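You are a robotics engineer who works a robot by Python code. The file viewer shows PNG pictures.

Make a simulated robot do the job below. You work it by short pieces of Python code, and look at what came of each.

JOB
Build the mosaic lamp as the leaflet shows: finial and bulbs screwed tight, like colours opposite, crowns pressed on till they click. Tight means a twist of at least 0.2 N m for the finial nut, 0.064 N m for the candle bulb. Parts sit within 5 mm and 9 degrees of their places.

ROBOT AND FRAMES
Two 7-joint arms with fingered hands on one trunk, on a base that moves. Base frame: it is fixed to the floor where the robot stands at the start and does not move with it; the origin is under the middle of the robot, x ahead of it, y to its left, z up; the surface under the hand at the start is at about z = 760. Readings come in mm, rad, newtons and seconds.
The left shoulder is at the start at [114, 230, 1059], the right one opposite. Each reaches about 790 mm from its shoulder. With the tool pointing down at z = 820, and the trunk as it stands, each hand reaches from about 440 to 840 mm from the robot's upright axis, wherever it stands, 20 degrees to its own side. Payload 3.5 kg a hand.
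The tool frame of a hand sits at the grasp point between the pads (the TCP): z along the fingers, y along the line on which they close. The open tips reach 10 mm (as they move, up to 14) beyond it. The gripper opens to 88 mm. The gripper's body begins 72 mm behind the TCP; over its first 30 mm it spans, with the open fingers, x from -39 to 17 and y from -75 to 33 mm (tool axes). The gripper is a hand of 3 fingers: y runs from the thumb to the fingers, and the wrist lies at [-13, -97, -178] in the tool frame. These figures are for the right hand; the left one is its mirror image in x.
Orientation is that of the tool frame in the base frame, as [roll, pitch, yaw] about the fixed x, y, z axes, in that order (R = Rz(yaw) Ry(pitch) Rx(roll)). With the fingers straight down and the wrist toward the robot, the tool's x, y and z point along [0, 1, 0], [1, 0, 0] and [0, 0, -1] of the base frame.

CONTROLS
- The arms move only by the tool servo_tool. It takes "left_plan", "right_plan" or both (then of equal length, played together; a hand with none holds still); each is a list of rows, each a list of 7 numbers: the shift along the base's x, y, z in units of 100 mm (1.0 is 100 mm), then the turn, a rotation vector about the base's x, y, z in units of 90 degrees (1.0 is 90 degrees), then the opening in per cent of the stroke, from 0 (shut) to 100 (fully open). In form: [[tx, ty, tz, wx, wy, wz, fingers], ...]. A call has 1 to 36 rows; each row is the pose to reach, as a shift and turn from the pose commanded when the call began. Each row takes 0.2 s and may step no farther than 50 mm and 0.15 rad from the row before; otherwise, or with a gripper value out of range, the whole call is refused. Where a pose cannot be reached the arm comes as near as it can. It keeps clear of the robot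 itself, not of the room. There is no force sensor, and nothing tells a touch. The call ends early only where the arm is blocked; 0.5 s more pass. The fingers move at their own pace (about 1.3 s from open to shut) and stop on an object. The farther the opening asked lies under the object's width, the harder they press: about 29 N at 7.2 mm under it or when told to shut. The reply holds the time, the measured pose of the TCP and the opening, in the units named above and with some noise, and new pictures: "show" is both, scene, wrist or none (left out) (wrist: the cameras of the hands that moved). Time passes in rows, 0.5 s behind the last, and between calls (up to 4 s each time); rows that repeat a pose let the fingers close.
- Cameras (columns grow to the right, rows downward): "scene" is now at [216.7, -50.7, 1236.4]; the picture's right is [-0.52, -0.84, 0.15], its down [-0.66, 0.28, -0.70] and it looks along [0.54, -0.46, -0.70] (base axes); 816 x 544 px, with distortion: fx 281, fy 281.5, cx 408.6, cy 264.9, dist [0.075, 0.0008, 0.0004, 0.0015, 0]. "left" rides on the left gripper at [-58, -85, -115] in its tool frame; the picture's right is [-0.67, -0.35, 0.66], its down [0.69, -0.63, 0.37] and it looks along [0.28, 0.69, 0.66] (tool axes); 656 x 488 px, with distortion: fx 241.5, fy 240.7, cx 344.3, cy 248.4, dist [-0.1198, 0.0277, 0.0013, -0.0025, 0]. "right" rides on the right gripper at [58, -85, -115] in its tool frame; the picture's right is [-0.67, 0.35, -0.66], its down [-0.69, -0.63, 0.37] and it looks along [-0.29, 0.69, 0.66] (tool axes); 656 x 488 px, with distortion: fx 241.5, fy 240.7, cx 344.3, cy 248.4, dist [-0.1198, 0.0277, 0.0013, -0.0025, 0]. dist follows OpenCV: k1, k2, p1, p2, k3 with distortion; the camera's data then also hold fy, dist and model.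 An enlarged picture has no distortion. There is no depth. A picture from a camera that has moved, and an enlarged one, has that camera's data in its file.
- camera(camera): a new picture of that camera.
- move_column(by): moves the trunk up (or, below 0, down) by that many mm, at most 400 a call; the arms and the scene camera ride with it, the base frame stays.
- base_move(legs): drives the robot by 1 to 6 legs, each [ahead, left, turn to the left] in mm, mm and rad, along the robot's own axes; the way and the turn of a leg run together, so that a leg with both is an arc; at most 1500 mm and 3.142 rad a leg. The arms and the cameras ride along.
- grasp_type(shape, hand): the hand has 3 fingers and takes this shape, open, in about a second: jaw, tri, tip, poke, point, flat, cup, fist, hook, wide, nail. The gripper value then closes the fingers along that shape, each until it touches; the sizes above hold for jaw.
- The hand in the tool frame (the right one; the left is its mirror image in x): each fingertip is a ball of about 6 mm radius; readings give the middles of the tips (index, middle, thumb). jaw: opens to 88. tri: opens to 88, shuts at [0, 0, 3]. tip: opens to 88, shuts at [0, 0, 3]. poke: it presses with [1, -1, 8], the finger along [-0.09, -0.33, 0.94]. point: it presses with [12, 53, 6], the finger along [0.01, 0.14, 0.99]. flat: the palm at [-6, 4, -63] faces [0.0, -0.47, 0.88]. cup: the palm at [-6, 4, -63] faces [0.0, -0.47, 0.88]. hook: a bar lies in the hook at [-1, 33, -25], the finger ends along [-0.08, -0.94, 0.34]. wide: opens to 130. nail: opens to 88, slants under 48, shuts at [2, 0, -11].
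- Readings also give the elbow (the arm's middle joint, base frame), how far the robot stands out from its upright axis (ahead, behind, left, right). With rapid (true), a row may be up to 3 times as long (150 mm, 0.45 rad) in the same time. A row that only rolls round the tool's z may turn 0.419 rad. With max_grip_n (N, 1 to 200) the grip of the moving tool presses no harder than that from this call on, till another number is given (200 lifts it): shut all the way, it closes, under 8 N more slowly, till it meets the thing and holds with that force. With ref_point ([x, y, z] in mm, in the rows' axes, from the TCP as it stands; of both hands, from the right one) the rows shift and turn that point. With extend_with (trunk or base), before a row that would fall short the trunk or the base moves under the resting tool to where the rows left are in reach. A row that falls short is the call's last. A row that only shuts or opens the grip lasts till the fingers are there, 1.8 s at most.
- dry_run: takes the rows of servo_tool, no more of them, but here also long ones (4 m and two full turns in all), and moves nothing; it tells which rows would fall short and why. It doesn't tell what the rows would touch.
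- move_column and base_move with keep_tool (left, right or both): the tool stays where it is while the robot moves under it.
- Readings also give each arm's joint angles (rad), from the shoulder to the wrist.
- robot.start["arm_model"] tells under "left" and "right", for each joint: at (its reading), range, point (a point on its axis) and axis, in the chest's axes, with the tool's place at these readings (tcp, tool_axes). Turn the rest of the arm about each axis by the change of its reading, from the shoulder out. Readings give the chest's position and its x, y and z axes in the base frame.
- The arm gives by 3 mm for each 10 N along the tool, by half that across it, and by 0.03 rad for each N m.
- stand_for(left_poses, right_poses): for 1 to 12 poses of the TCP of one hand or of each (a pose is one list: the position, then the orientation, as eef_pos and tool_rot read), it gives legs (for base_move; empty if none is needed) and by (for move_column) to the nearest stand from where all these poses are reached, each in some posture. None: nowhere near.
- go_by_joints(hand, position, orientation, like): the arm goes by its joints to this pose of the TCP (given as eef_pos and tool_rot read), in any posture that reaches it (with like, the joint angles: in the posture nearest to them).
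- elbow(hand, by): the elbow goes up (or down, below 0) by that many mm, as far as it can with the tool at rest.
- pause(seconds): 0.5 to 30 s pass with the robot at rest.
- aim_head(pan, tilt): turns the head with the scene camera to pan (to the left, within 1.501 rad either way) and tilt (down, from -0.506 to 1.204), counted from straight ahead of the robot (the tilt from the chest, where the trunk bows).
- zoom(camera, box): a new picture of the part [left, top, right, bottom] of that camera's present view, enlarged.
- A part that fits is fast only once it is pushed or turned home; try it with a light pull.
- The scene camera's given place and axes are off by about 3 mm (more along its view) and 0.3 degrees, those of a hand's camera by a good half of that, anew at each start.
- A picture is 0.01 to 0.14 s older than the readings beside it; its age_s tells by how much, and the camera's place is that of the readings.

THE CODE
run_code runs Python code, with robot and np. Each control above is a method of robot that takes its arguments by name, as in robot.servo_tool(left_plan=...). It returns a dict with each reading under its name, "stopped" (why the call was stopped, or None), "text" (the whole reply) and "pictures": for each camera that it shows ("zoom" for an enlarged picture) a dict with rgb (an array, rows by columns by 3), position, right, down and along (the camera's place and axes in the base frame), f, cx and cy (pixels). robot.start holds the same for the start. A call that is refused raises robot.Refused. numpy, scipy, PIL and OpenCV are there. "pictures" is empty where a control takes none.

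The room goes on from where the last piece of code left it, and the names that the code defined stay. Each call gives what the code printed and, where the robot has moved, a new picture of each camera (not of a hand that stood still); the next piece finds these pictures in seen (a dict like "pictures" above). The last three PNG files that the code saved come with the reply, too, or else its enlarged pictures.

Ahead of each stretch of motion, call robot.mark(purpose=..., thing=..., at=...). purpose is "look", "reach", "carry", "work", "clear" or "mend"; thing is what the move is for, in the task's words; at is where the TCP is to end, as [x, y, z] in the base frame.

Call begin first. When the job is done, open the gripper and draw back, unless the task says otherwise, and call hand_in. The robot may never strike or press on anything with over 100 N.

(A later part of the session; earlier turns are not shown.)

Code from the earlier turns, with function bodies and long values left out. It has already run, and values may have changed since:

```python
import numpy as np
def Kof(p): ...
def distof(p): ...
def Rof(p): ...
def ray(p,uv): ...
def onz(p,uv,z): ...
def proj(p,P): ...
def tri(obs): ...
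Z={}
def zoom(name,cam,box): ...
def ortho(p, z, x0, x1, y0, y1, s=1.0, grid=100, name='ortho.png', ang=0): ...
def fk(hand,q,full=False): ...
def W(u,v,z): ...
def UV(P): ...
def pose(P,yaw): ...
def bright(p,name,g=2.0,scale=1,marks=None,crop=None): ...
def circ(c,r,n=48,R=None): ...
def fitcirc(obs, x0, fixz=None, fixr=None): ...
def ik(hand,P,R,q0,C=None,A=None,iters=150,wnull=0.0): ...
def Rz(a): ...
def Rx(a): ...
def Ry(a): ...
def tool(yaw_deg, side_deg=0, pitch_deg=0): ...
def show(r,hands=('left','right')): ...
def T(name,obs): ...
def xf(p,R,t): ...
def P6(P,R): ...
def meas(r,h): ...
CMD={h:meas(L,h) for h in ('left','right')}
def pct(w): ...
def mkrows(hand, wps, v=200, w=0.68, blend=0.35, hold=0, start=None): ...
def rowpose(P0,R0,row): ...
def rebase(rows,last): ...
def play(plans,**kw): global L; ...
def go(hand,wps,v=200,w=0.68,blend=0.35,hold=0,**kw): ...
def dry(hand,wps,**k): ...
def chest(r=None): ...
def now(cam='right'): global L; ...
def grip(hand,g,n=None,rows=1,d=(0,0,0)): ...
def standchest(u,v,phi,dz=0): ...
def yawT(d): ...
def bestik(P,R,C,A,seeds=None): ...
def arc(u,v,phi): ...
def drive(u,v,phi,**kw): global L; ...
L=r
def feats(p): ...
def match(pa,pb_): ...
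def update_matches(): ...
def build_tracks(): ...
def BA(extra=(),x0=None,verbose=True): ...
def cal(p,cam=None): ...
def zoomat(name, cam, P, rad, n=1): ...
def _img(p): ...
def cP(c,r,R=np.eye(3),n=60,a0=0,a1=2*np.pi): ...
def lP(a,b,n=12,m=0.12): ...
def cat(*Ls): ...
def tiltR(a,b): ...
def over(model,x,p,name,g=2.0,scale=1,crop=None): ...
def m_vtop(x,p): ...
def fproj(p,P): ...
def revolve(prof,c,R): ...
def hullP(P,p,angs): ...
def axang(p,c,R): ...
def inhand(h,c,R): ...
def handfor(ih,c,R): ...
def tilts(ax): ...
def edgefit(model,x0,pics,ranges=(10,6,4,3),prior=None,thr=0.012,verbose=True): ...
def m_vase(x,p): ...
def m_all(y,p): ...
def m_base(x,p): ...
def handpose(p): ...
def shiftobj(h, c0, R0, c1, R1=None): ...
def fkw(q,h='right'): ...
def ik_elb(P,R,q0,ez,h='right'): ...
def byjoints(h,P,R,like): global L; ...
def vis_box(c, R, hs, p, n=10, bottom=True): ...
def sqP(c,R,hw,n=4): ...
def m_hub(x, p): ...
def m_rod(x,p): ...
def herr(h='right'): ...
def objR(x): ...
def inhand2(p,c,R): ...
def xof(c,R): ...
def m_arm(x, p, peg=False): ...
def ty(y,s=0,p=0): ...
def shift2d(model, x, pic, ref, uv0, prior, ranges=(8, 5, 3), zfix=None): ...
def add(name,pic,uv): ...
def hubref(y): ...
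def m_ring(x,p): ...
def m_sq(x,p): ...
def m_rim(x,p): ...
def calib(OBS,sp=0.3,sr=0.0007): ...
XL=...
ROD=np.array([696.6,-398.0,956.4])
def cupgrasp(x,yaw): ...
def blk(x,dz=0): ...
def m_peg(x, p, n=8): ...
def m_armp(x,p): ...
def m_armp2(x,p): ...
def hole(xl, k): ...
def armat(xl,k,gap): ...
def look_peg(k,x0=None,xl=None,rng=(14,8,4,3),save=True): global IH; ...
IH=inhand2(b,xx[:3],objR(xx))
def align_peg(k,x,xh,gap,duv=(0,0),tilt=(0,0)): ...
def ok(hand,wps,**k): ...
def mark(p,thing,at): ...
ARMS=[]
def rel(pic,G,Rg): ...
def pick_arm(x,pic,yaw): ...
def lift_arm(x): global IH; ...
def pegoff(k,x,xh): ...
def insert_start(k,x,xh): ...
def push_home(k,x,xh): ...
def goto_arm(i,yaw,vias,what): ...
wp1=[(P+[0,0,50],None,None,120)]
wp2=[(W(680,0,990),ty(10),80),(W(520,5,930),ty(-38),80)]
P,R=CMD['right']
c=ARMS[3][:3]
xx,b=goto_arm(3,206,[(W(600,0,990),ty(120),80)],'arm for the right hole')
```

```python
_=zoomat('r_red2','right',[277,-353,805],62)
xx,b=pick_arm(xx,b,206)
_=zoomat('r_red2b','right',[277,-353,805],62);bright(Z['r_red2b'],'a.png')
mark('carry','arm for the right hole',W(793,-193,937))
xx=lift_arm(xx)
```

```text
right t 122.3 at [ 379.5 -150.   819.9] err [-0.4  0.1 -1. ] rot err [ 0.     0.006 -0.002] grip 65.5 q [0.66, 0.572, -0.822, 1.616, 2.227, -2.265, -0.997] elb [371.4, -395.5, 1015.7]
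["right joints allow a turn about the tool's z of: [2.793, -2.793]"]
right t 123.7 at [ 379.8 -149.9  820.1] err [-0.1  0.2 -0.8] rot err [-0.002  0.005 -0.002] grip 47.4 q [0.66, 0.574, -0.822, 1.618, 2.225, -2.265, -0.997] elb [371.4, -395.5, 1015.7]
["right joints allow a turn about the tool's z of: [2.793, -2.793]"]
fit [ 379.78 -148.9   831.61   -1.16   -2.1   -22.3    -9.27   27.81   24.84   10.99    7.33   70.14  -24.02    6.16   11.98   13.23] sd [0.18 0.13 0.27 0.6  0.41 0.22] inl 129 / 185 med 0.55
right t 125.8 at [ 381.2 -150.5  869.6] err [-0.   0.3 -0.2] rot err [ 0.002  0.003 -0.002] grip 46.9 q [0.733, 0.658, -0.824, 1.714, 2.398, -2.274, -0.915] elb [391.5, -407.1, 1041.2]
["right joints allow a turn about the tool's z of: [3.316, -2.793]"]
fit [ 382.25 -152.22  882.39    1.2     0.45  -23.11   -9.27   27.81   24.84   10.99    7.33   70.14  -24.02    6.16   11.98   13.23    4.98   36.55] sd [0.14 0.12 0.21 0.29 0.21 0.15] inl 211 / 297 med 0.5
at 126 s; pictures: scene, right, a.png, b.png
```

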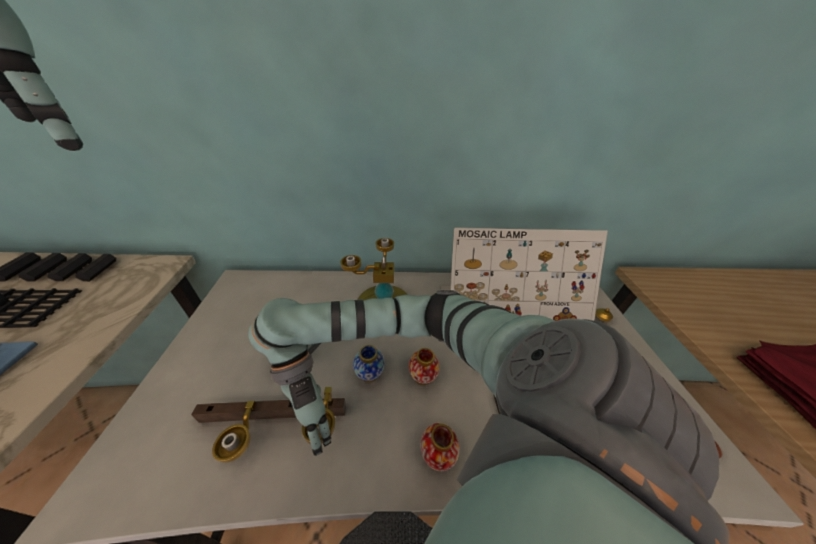

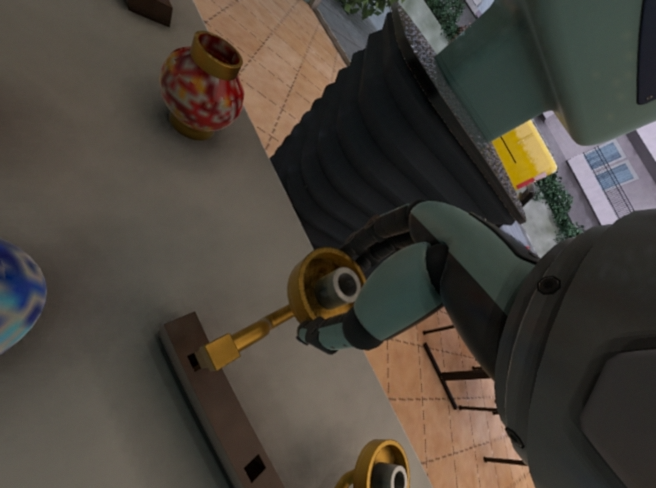

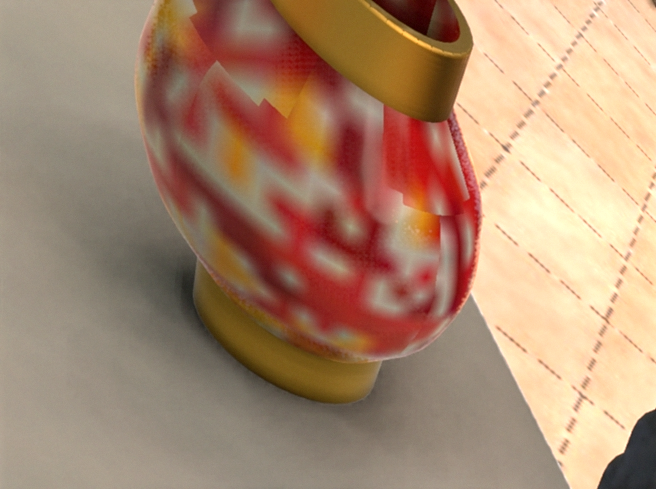

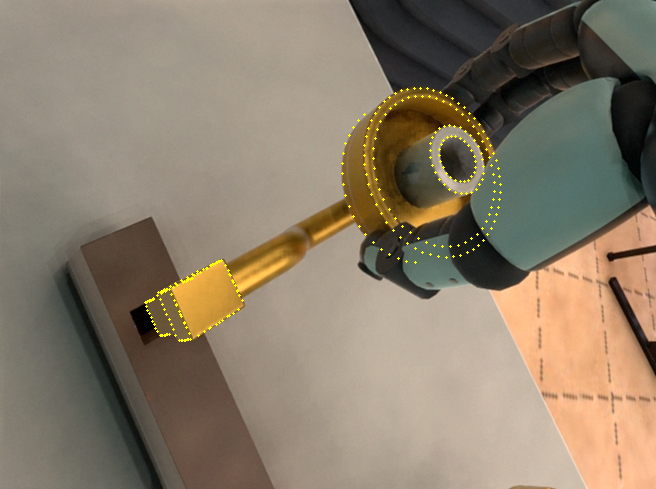

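```python
XL[:3]=[696.6,-397.6,914.0]
c1,R1=armat(XL,3,10);Pt,Rt=handfor(IH,c1,R1);print(UV(Pt).round(1))
wp=[(W(450,-10,950),ty(165),None),(W(560,-70,1000),ty(80),None),(W(690,-170,1025),ty(-10),None),(Pt+W(-5,-12,40),Rt,None),(Pt,Rt,None,70)]
if ok('right',wp+[(Pt-[0,0,35],None,None)]):
    r=go('right',wp,v=220)
    xx,xl=look_peg(3)
```

```text
[ 794.4 -192.5  972.8]
DRY: right hand would fall short: row 22 (row 22: joint 5 at its end (1 is at the shoulder); short by 8.0 mm and 3.77 rad; another posture of the arm reaches the last pose; with extend_with the robot looks for a place from which the rows are in reach)
at 126 s; pictures: scene
```

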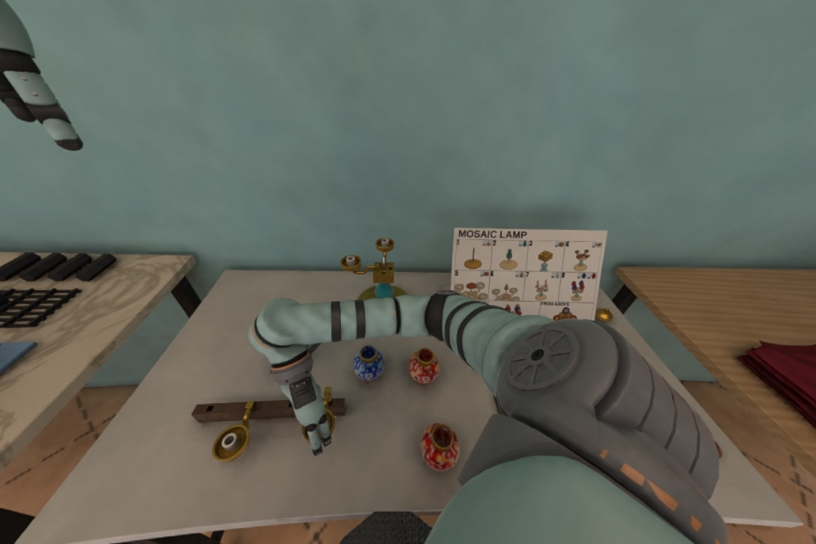

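```python
def unwrap(rows):
    out=[];prev=np.zeros(3)
    for r in rows:
        v=np.array(r[3:6]);n=np.linalg.norm(v)
        if n>1e-6:
            v=min((v/n*(n+4*k) for k in (-2,-1,0,1,2)),key=lambda w:np.linalg.norm(w-prev))
        prev=v;out.append([*r[:3],*map(float,v),r[6]])
    return out
_mk=mkrows;_rb=rebase
def mkrows(*a,**k): return unwrap(_mk(*a,**k))
def rebase(*a,**k): return unwrap(_rb(*a,**k))
if ok('right',wp+[(Pt-[0,0,35],None,None)]):
    r=go('right',wp,v=220)
    xx,xl=look_peg(3)
```

```text
right t 135.5 at [ 662.4 -480.9  973.2] err [ 0.5 -1.4  0.4] rot err [ 0.001 -0.    -0.   ] grip 46.9 q [0.871, 1.309, -0.866, 1.403, 1.77, -2.281, 2.99] elb [397.2, -537.4, 1189.1]
["right joints allow a turn about the tool's z of: [0.0, -1.745]"]
hand only peg end - hole uv [-0.1   1.07 10.23] tilt [0.05 0.12] yaw diff 1.13 hub [ 696.7 -397.3  913.7    0.     0.    66.7]
scene hub [ 697.5 -397.4  914.    -0.     0.    67.2]
both      peg end - hole uv [-1.01  0.05  8.81] tilt [-0.48  1.71] yaw diff 0.57 hub [ 696.7 -397.2  913.9    0.     0.1   67. ]
at 135 s; pictures: scene, right, a.png, b.png
```

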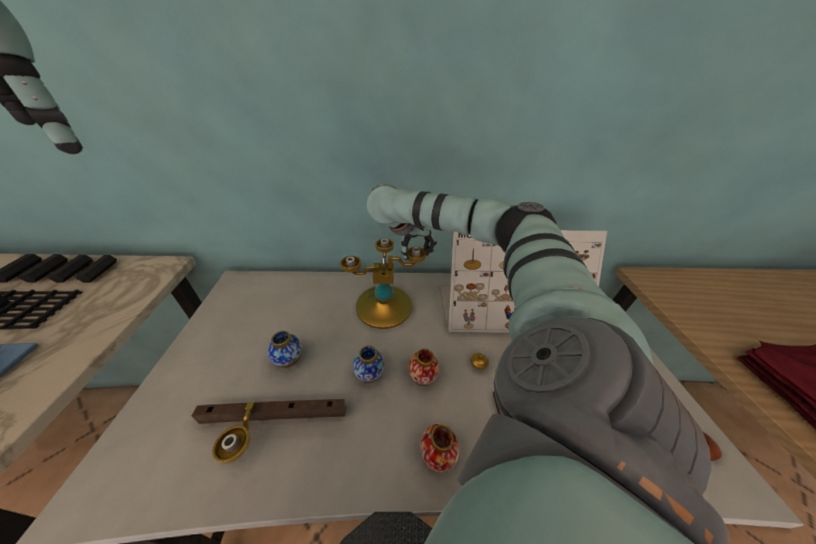

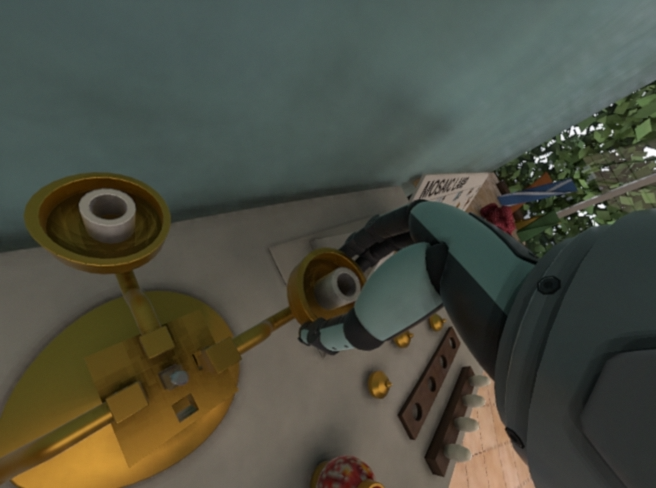

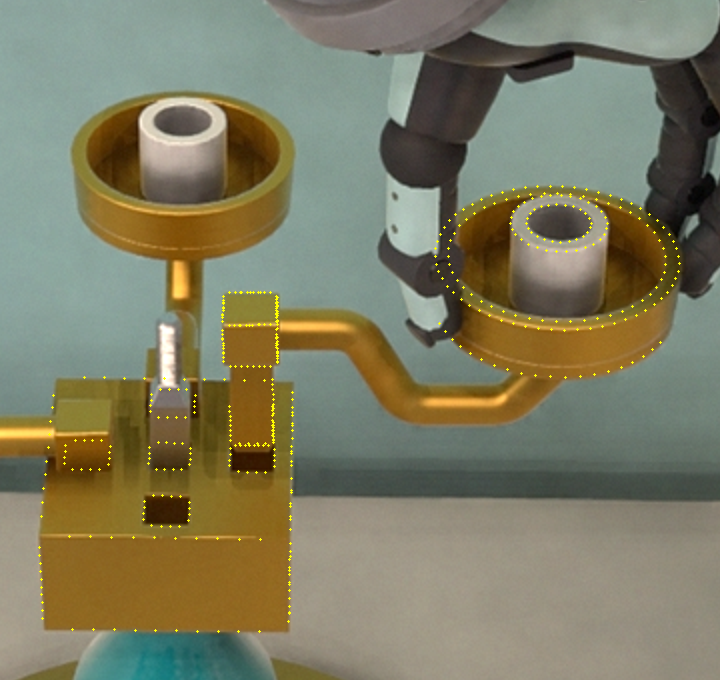

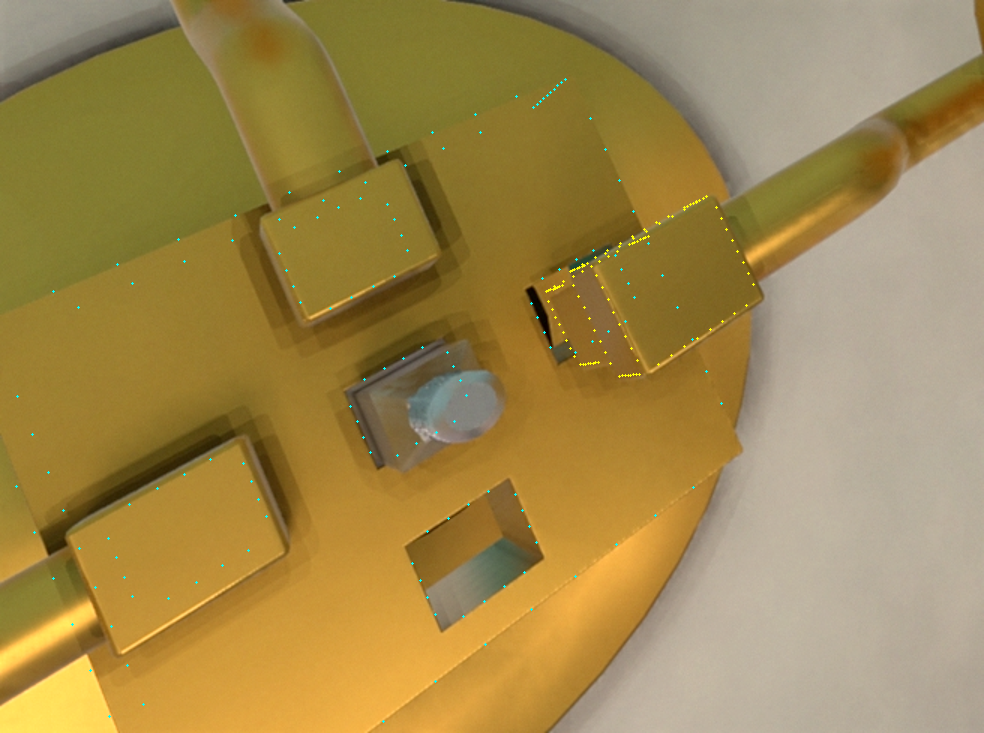

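```python
b3=zoomat('b3','right',blk(xx,-22),16)
def stretch(p,name,marks=None,scale=1.5):
    a=p['rgb'].astype(float);lo,hi=np.percentile(a.mean(2),[1,99.5]);q=dict(p);q['rgb']=np.clip((a-lo*0.8)/(hi*1.4-lo*0.8)*255,0,255).astype(np.uint8)
    bright(q,name,1.0,scale,marks)
stretch(b3,'a.png');
b=Z['b'];s=Z['s']
y=edgefit(lambda x,p:m_peg(x,p,12) if p is b3 else m_arm(x,p),xx,[b,b3],ranges=(14,8,5,3),prior=[3,3,3,5,5,5]+[0]*12,thr=0.006)
stretch(b3,'b.png',[(m_peg(y,b3)[0],'red')]);over(m_armp,y,b,'c.png',scale=1.5)
print(UV(pegoff(3,y,xl)))
```

```text
fit [ 663.16 -479.33  984.55    0.67    1.73   67.34   -9.27   27.81   24.84   10.99    7.33   70.14  -24.02    6.16   11.98   13.23    4.98   36.55] sd [0.11 0.07 0.17 0.12 0.11 0.09] inl 208 / 361 med 0.76
[-1.16602822  0.98013795 10.03007464]
at 135 s; pictures: a.png, b.png, c.png
```

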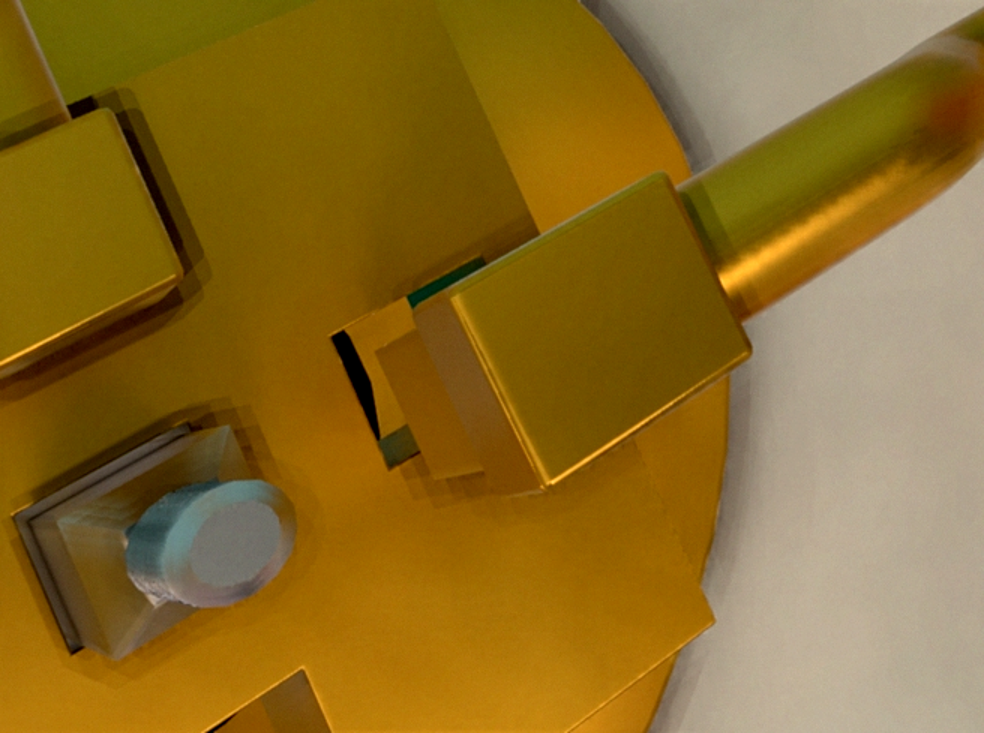

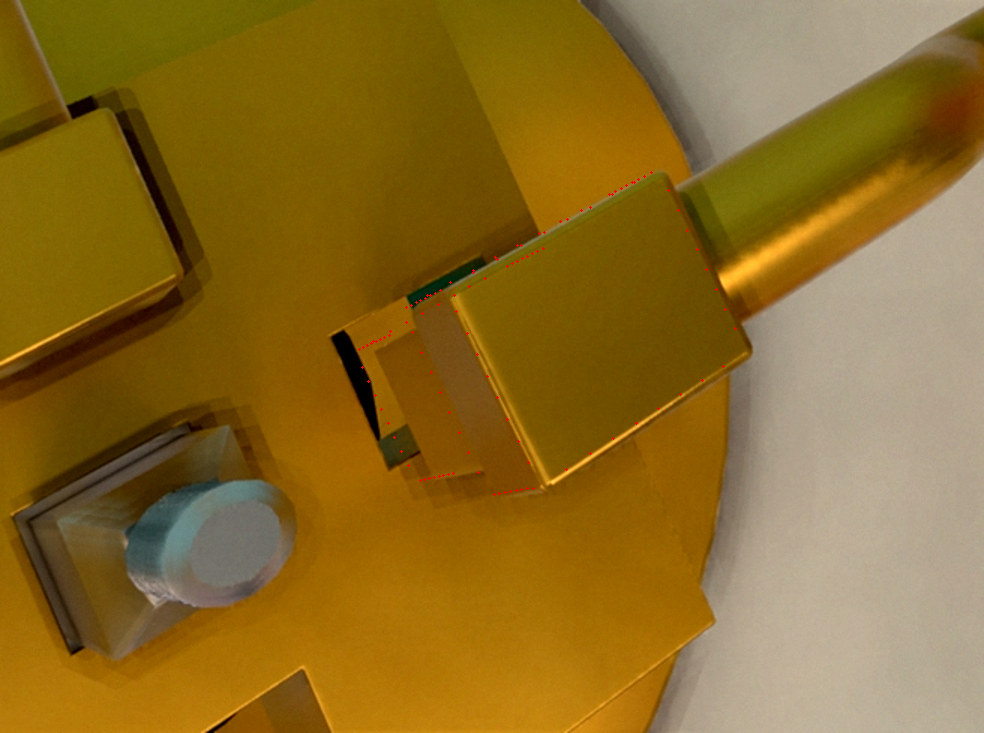

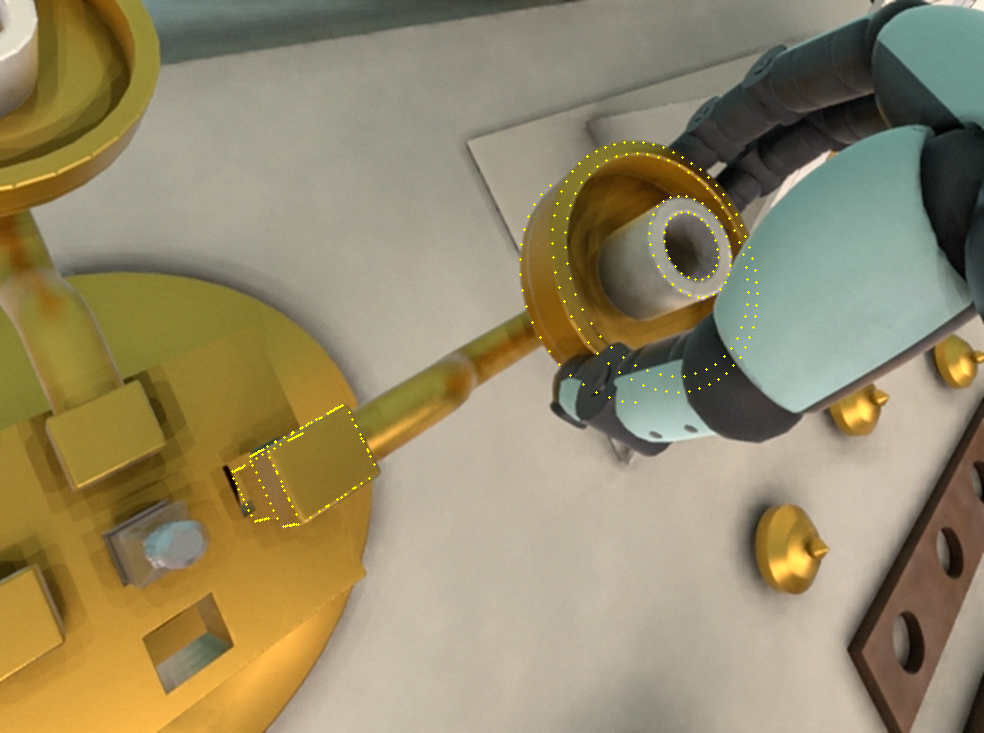

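```python
def corners(x,h,dz): return np.array([blk(x)+objR(x)@np.array([X*h,Y*h,dz]) for X,Y in ((1,1),(1,-1),(-1,-1),(-1,1))])
def holecorners(xh,k): return np.array([hole(xh,k)[0]+objR(xh)@np.array([X*xh[9],Y*xh[9],0]) for X,Y in ((1,1),(1,-1),(-1,-1),(-1,1))])
for nm,P_ in (('top',corners(xx,xx[13],0)),('blockbottom',corners(xx,xx[13],-12)),('peg',corners(xx,xx[16],-xx[17])),('hole',holecorners(xl,3)),('front',holecorners(xl,2))):
    print(nm,((proj(b3,P_)+.5)*1.5-.5).round().tolist())
print(b3['f'])
```

```text
top [[539.0, 486.0], [446.0, 290.0], [657.0, 171.0], [745.0, 351.0]]
blockbottom [[492.0, 490.0], [406.0, 308.0], [606.0, 196.0], [687.0, 364.0]]
peg [[424.0, 470.0], [365.0, 343.0], [510.0, 261.0], [567.0, 381.0]]
hole [[388.0, 466.0], [329.0, 335.0], [479.0, 253.0], [535.0, 377.0]]
front [[185.0, 941.0], [120.0, 790.0], [301.0, 670.0], [363.0, 811.0]]
1218.5
at 135 s; pictures: none, as the robot has not moved
```

```python
Pt,Rt=align_peg(3,xx,xl,1.8,duv=(0,0.3))
print(ok('right',[(Pt,Rt,None),(Pt-[0,0,27],None,None)]))
r=go('right',[(Pt,Rt,None)],v=20,w=0.12)
xx,xl=look_peg(3,rng=(8,4,3))
b3=zoomat('b3','right',blk(xx,-22),16);stretch(b3,'c.png',[(corners(xx,xx[16],-xx[17]),'red'),(corners(xx,xx[13],0),'red'),(holecorners(xl,3),'cyan')])
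```

```text
True
right t 136.5 at [ 662.8 -479.2  966.1] err [2.  0.6 1.6] rot err [0.003 0.005 0.003] grip 46.9 q [0.843, 1.311, -0.857, 1.417, 1.73, -2.232, 2.991] elb [396.5, -540.7, 1184.8]
["right joints allow a turn about the tool's z of: [0.0, -1.745]"]
hand only peg end - hole uv [ 0.44 -0.66  1.43] tilt [-0.33  0.11] yaw diff 0.6 hub [ 695.5 -397.5  914.7    0.     0.    66.8]
scene hub [ 697.6 -397.4  914.    -0.     0.    67.4]
both      peg end - hole uv [ 0.08 -0.22  0.93] tilt [-0.31  0.34] yaw diff -0.19 hub [ 695.3 -397.9  915.1   -0.     0.1   67.4]
at 137 s; pictures: scene, right, a.png, b.png, c.png
```

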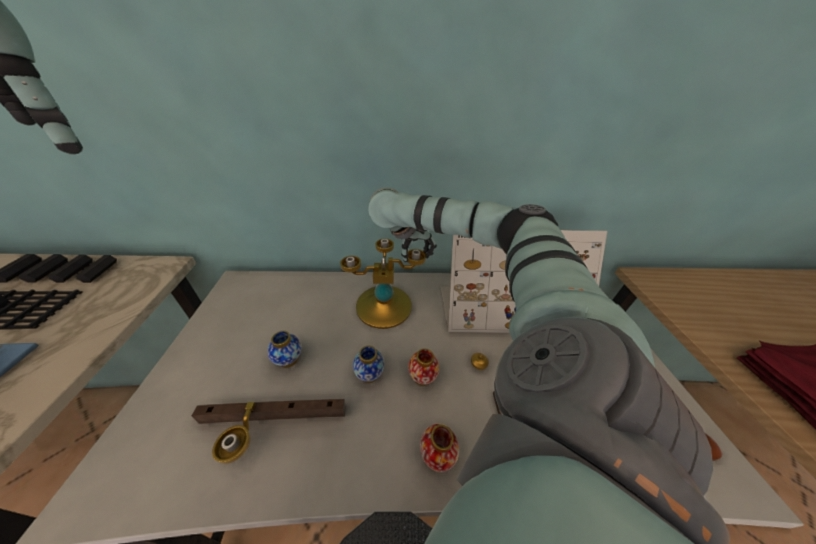

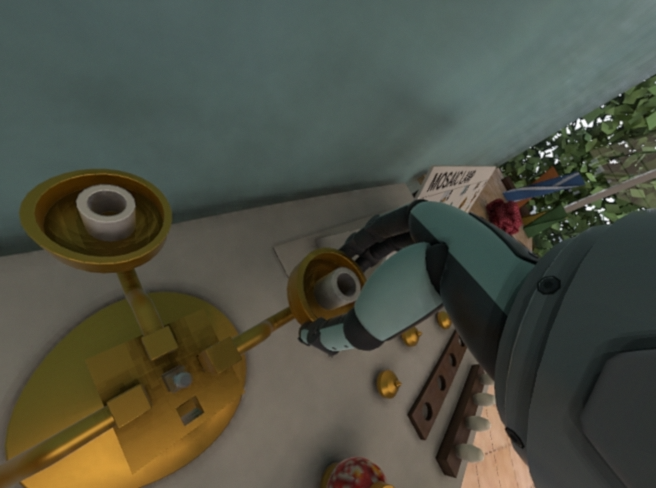

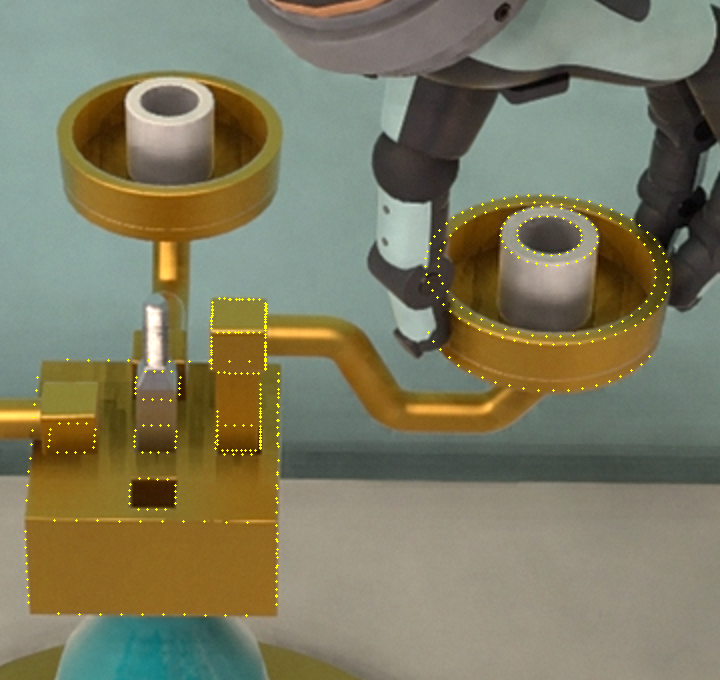

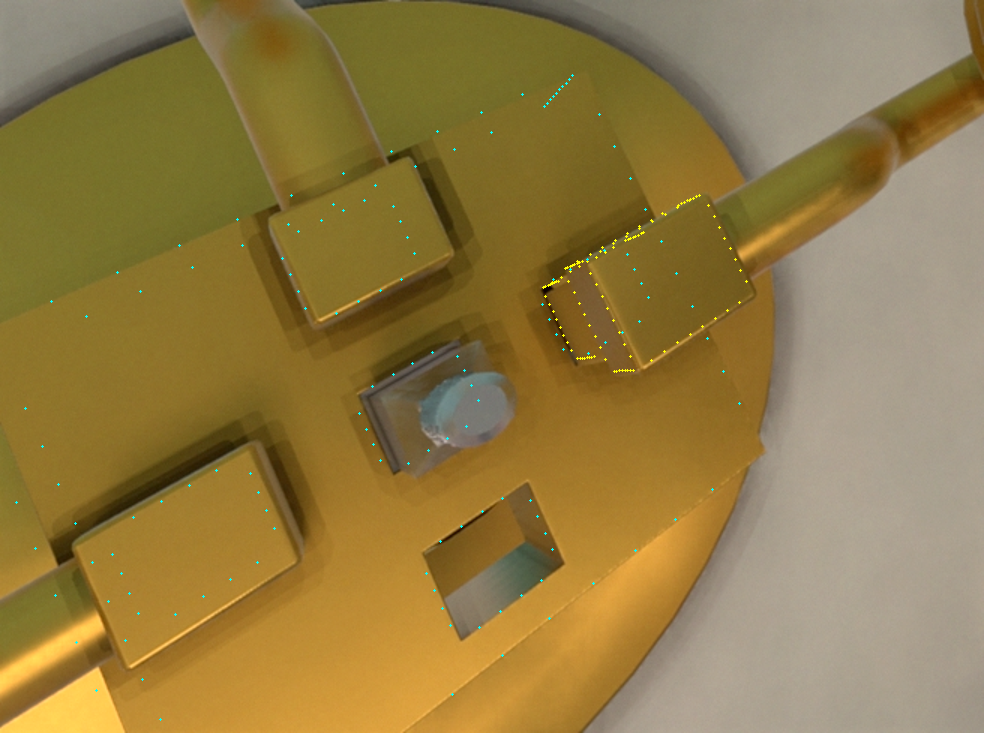

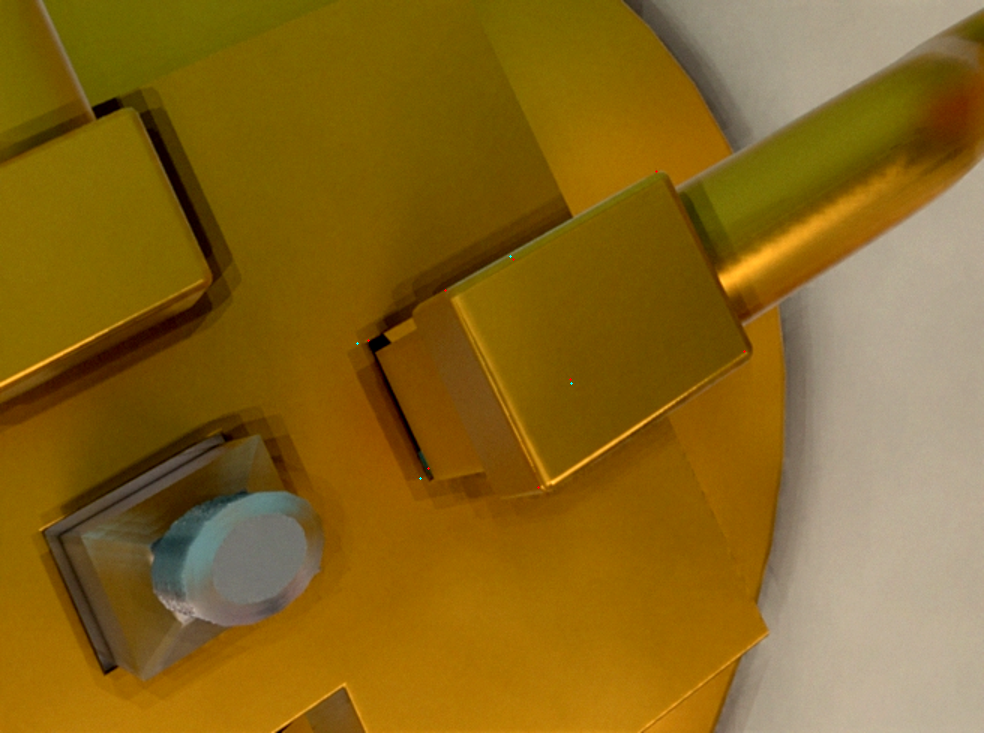

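```python
d=W(0.3,-0.1,0)
r=play({'right':[[d[0]/100,d[1]/100,z/100,0,0,0,0.] for z in (-0.2,-0.6,-1.5,-3,-5.2)]})
xx,xl=look_peg(3,rng=(8,4,3))
```

```text
right t 138.1 at [ 662.  -479.5  958.4] err [ 0.9  0.5 -0.9] rot err [0.003 0.005 0.004] grip 46.9 q [0.836, 1.304, -0.859, 1.412, 1.716, -2.218, 2.985] elb [396.4, -540.2, 1186.7]
["right joints allow a turn about the tool's z of: [0.0, -1.745]"]
hand only peg end - hole uv [ 0.53  2.39 -3.38] tilt [ 0.25 -0.02] yaw diff 0.9 hub [ 695.9 -397.1  914.8    0.     0.    66.5]
scene hub [ 697.5 -397.2  914.     0.     0.    67. ]
both      peg end - hole uv [ 0.15  0.33 -4.39] tilt [-0.17  0.76] yaw diff 0.27 hub [ 696.5 -395.9  914.9    0.1   -0.    66.8]
at 138 s; pictures: scene, right, a.png, b.png
```

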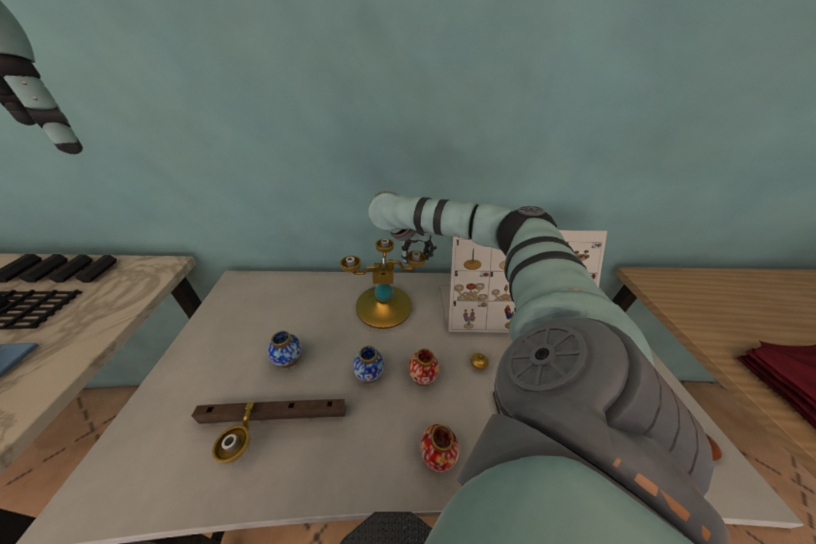

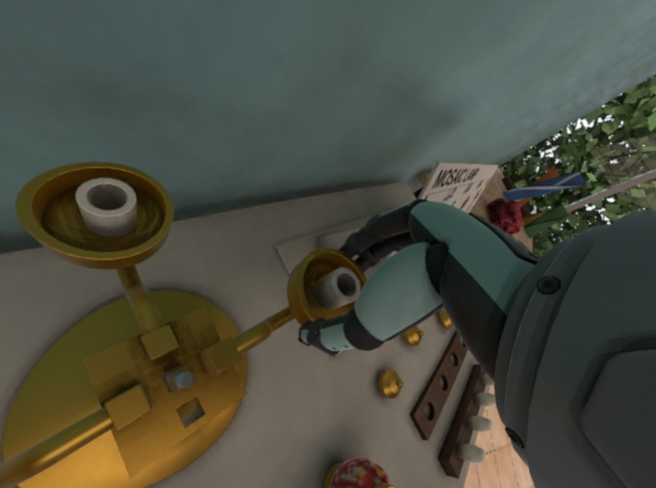

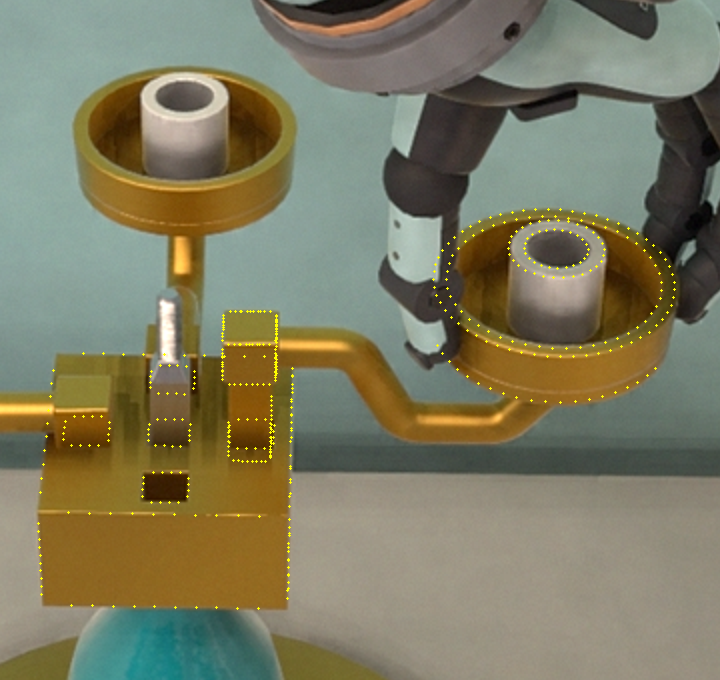

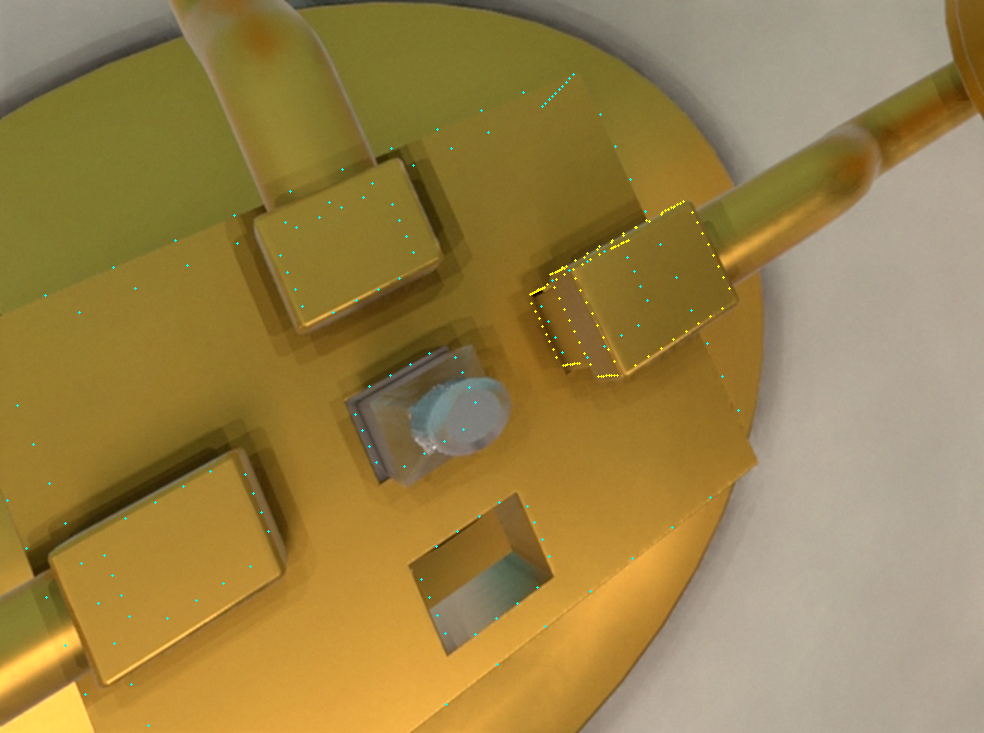

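```python
P,R=CMD['right']
r=go('right',[(P+[0,0,-20.5],None,None)],v=18)
xx,xl=look_peg(3,rng=(8,4,3))
```

```text
right t 140.1 at [ 661.8 -480.6  938.8] err [ 0.7 -0.6  0. ] rot err [0.003 0.005 0.004] grip 47.0 q [0.808, 1.274, -0.864, 1.388, 1.66, -2.166, 2.964] elb [393.9, -536.6, 1174.5]
["right joints allow a turn about the tool's z of: [0.0, -1.745]"]
hand only peg end - hole uv [  0.18   1.68 -22.43] tilt [ 2.32 -0.13] yaw diff 0.51 hub [ 697.1 -397.2  914.3   -0.     0.    66.3]
scene hub [ 697.2 -397.1  914.     0.    -0.    66.8]
both      peg end - hole uv [  0.04   0.69 -23.74] tilt [1.34 0.39] yaw diff 0.51 hub [ 697.1 -397.2  914.3   -0.     0.    66.4]
at 140 s; pictures: scene, right, a.png, b.png
```

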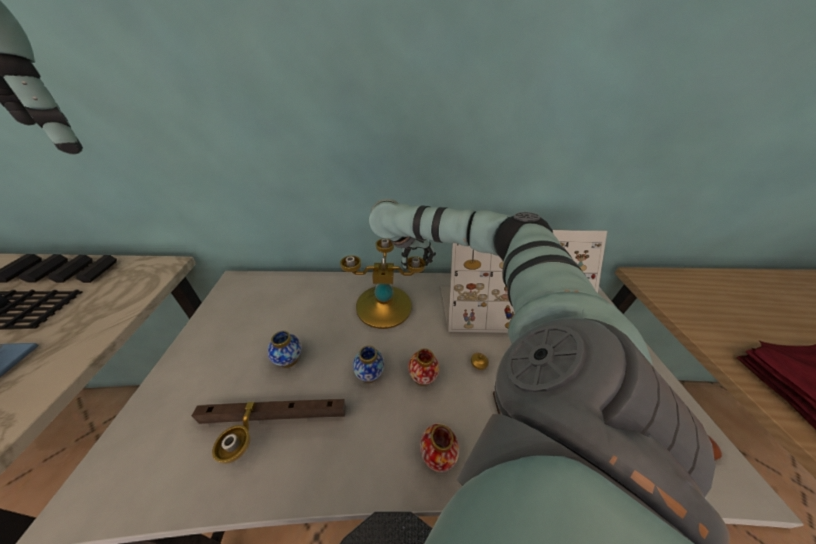

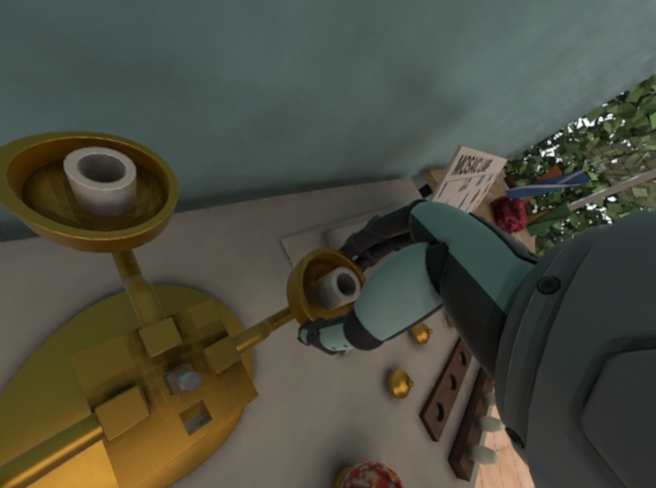

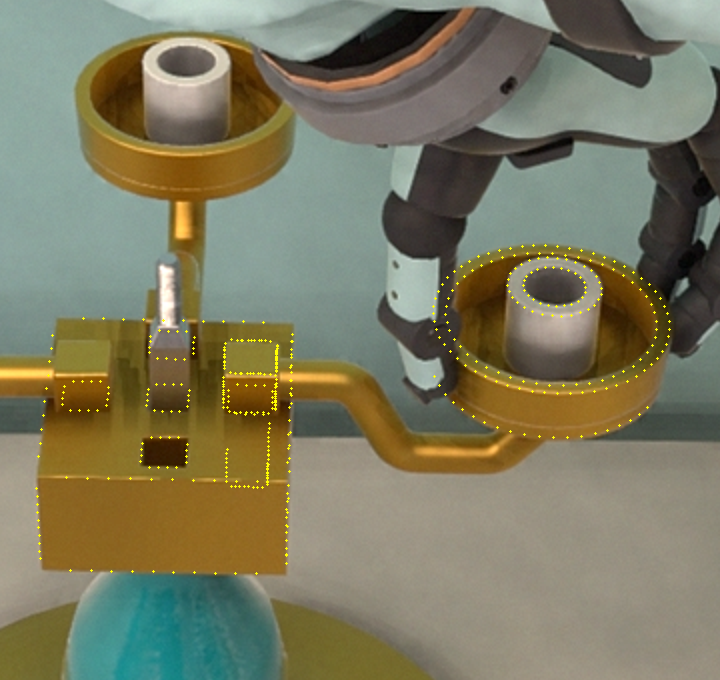

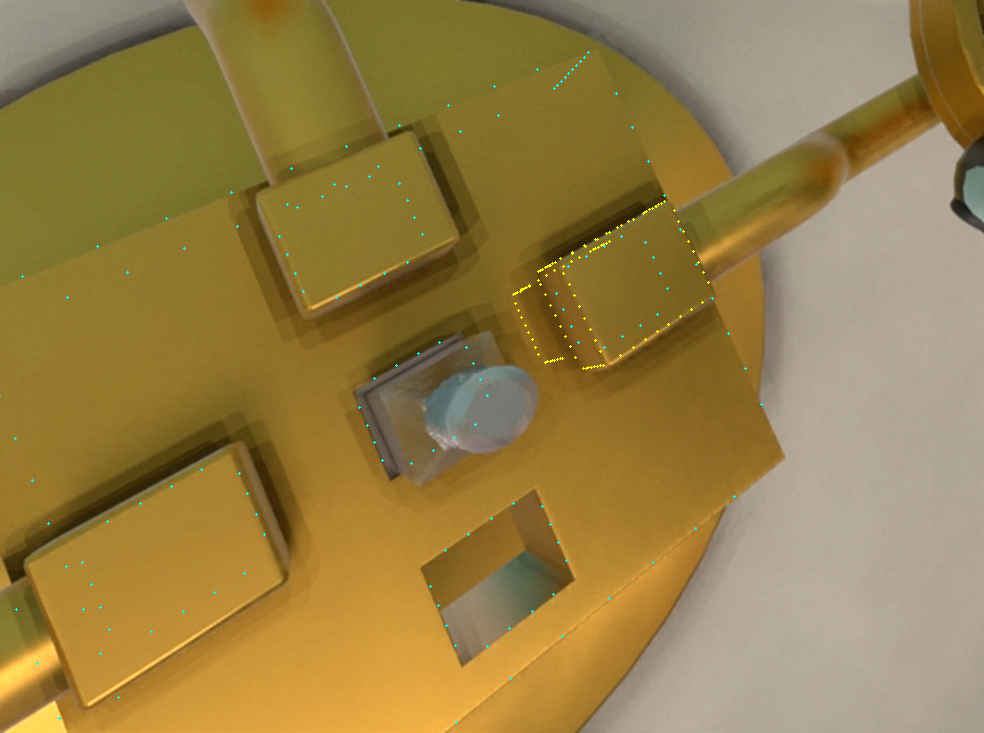

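```python
xx,b=goto_arm(1,132,[(W(720,-150,1005),ty(-25),78),(W(560,40,980),ty(70),80)],'arm for the front hole')
s=zoomat('s','scene',ROD+[0,0,-30],100);bright(s,'a.png')
```

```text
right t 141.2 at [ 661.3 -478.5  938.3] err [ 0.2  1.5 -0.5] rot err [0.003 0.005 0.006] grip 69.7 q [0.808, 1.274, -0.864, 1.389, 1.66, -2.164, 2.964] elb [393.9, -536.6, 1174.5]
["right joints allow a turn about the tool's z of: [0.0, -1.745]"]
right t 142.5 at [ 662.2 -479.6  989.4] err [1.1 0.4 0.6] rot err [0.004 0.005 0.003] grip 68.9 q [0.918, 1.37, -0.915, 1.452, 1.813, -2.26, 3.012] elb [398.5, -543.6, 1206.2]
["right joints allow a turn about the tool's z of: [0.0, -1.745]"]
right t 149.3 at [442.   -1.7 878.8] err [0.6 0.1 0.6] rot err [-0.002  0.005 -0.004] grip 71.8 q [0.946, 0.637, -1.025, 1.597, 1.709, -1.155, -0.246] elb [422.9, -372.3, 1077.1]
["right joints allow a turn about the tool's z of: [2.443, -3.84]"]
fit [441.24  -1.55 833.09  -0.71  -2.25 -22.98  -9.27  27.81  24.84  10.99   7.33  70.14 -24.02   6.16  11.98  13.23] sd [0.09 0.2  0.37 0.31 0.34 0.25] inl 160 / 194 med 0.32
at 149 s; pictures: scene, right, b.png, a.png
```

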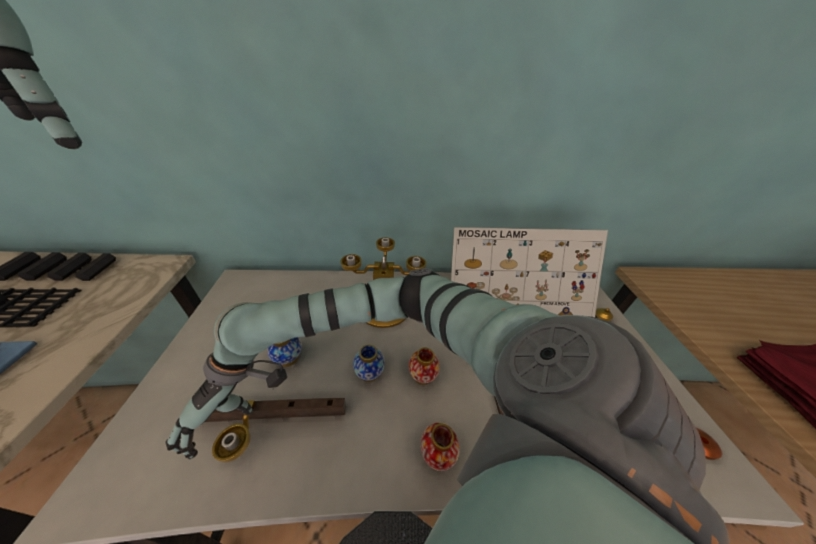

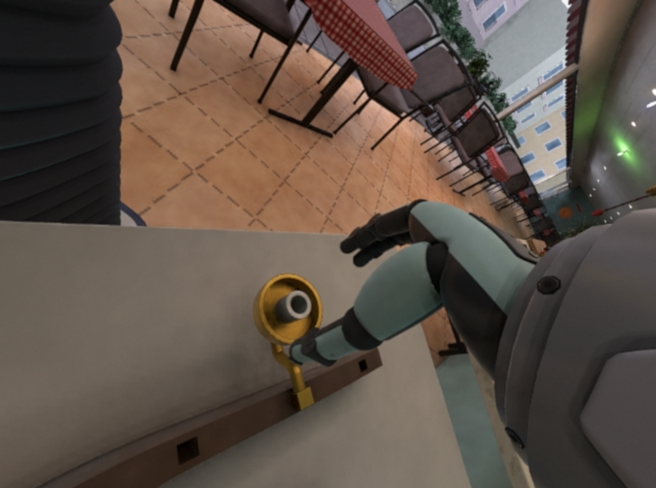

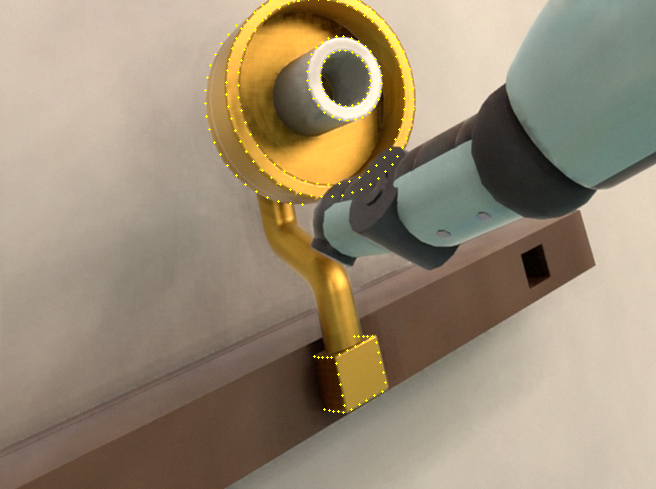

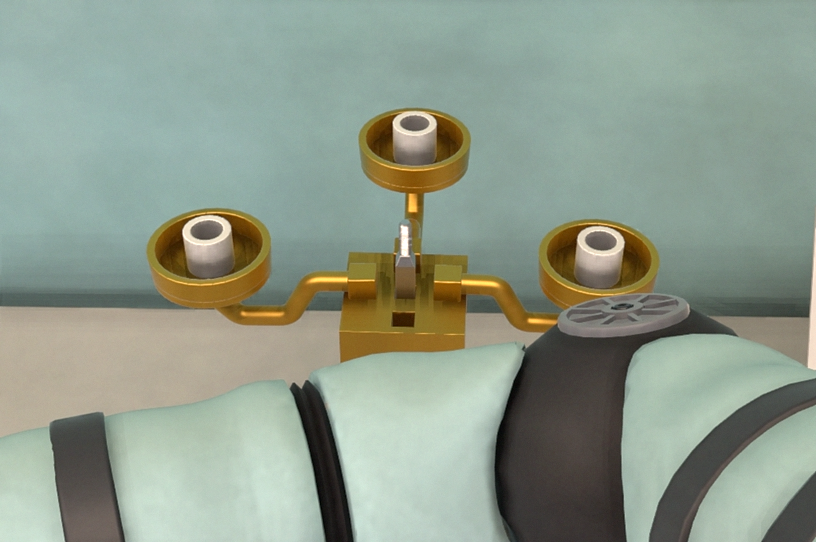

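```python
xx,b=pick_arm(xx,b,132)
mark('carry','arm for the front hole',W(705,-103,937))
xx=lift_arm(xx)
XL[:3]=[696.8,-397.3,914.0];XL[5]=66.8
c1,R1=armat(XL,2,11);Pt,Rt=handfor(IH,c1,R1);print(UV(Pt).round(1))
wp=[(W(500,90,975),None,None),(Pt+W(-35,5,22),Rt,None),(Pt,Rt,None,70)]
if np.abs(xx[3:5]).max()<6 and ok('right',wp+[(Pt-[0,0,35],None,None)]):
    r=go('right',wp,v=220)
    xx,xl=look_peg(2)
```

```text
right t 150.6 at [441.4  -1.  818.9] err [-0.3 -0.6 -1.3] rot err [0.003 0.001 0.   ] grip 68.5 q [0.869, 0.564, -1.052, 1.482, 1.597, -1.068, -0.372] elb [405.2, -362.3, 1050.6]
["right joints allow a turn about the tool's z of: [2.094, -1.745]"]
right t 151.9 at [441.4  -0.6 819.3] err [-0.3 -0.2 -0.9] rot err [ 0.003 -0.     0.002] grip 51.6 q [0.871, 0.564, -1.052, 1.484, 1.597, -1.068, -0.372] elb [405.2, -362.3, 1050.6]
["right joints allow a turn about the tool's z of: [2.094, -1.745]"]
fit [440.67  -1.64 833.27  -0.65  -2.19 -23.01  -9.27  27.81  24.84  10.99   7.33  70.14 -24.02   6.16  11.98  13.23] sd [0.11 0.29 0.35 0.36 0.37 0.34] inl 126 / 165 med 0.44
right t 154.0 at [443.4  -0.9 868.9] err [ 0.4 -0.1 -0.1] rot err [0.004 0.001 0.002] grip 47.7 q [0.934, 0.623, -1.025, 1.566, 1.707, -1.14, -0.295] elb [420.5, -369.7, 1072.3]
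["right joints allow a turn about the tool's z of: [2.443, -3.84]"]
fit [445.76  -2.25 882.77  -1.27   3.66 -22.04  -9.27  27.81  24.84  10.99   7.33  70.14 -24.02   6.16  11.98  13.23   4.98  36.55] sd [0.11 0.26 0.29 0.28 0.26 0.28] inl 236 / 297 med 0.48
[ 704.3 -101.9  972.6]
right t 157.8 at [ 613.8 -363.   973.4] err [ 0.8 -1.5  0.8] rot err [-0.003  0.001  0.003] grip 47.7 q [0.675, 1.346, -0.613, 1.323, 2.571, -1.63, -1.04] elb [375.3, -560.8, 1176.1]
["right joints allow a turn about the tool's z of: [1.047, -3.142]"]
hand only peg end - hole uv [-0.31 -2.77 10.15] tilt [-0.49  1.54] yaw diff 0.97 hub [ 697.  -397.5  913.8   -0.     0.1   66. ]
scene hub [ 696.7 -397.5  914.     0.    -0.    66. ]
both      peg end - hole uv [-0.34 -2.82  9.84] tilt [-0.64  1.7 ] yaw diff 0.99 hub [ 696.9 -397.5  914.    -0.1    0.2   66. ]
at 158 s; pictures: scene, right, a.png, b.png
```

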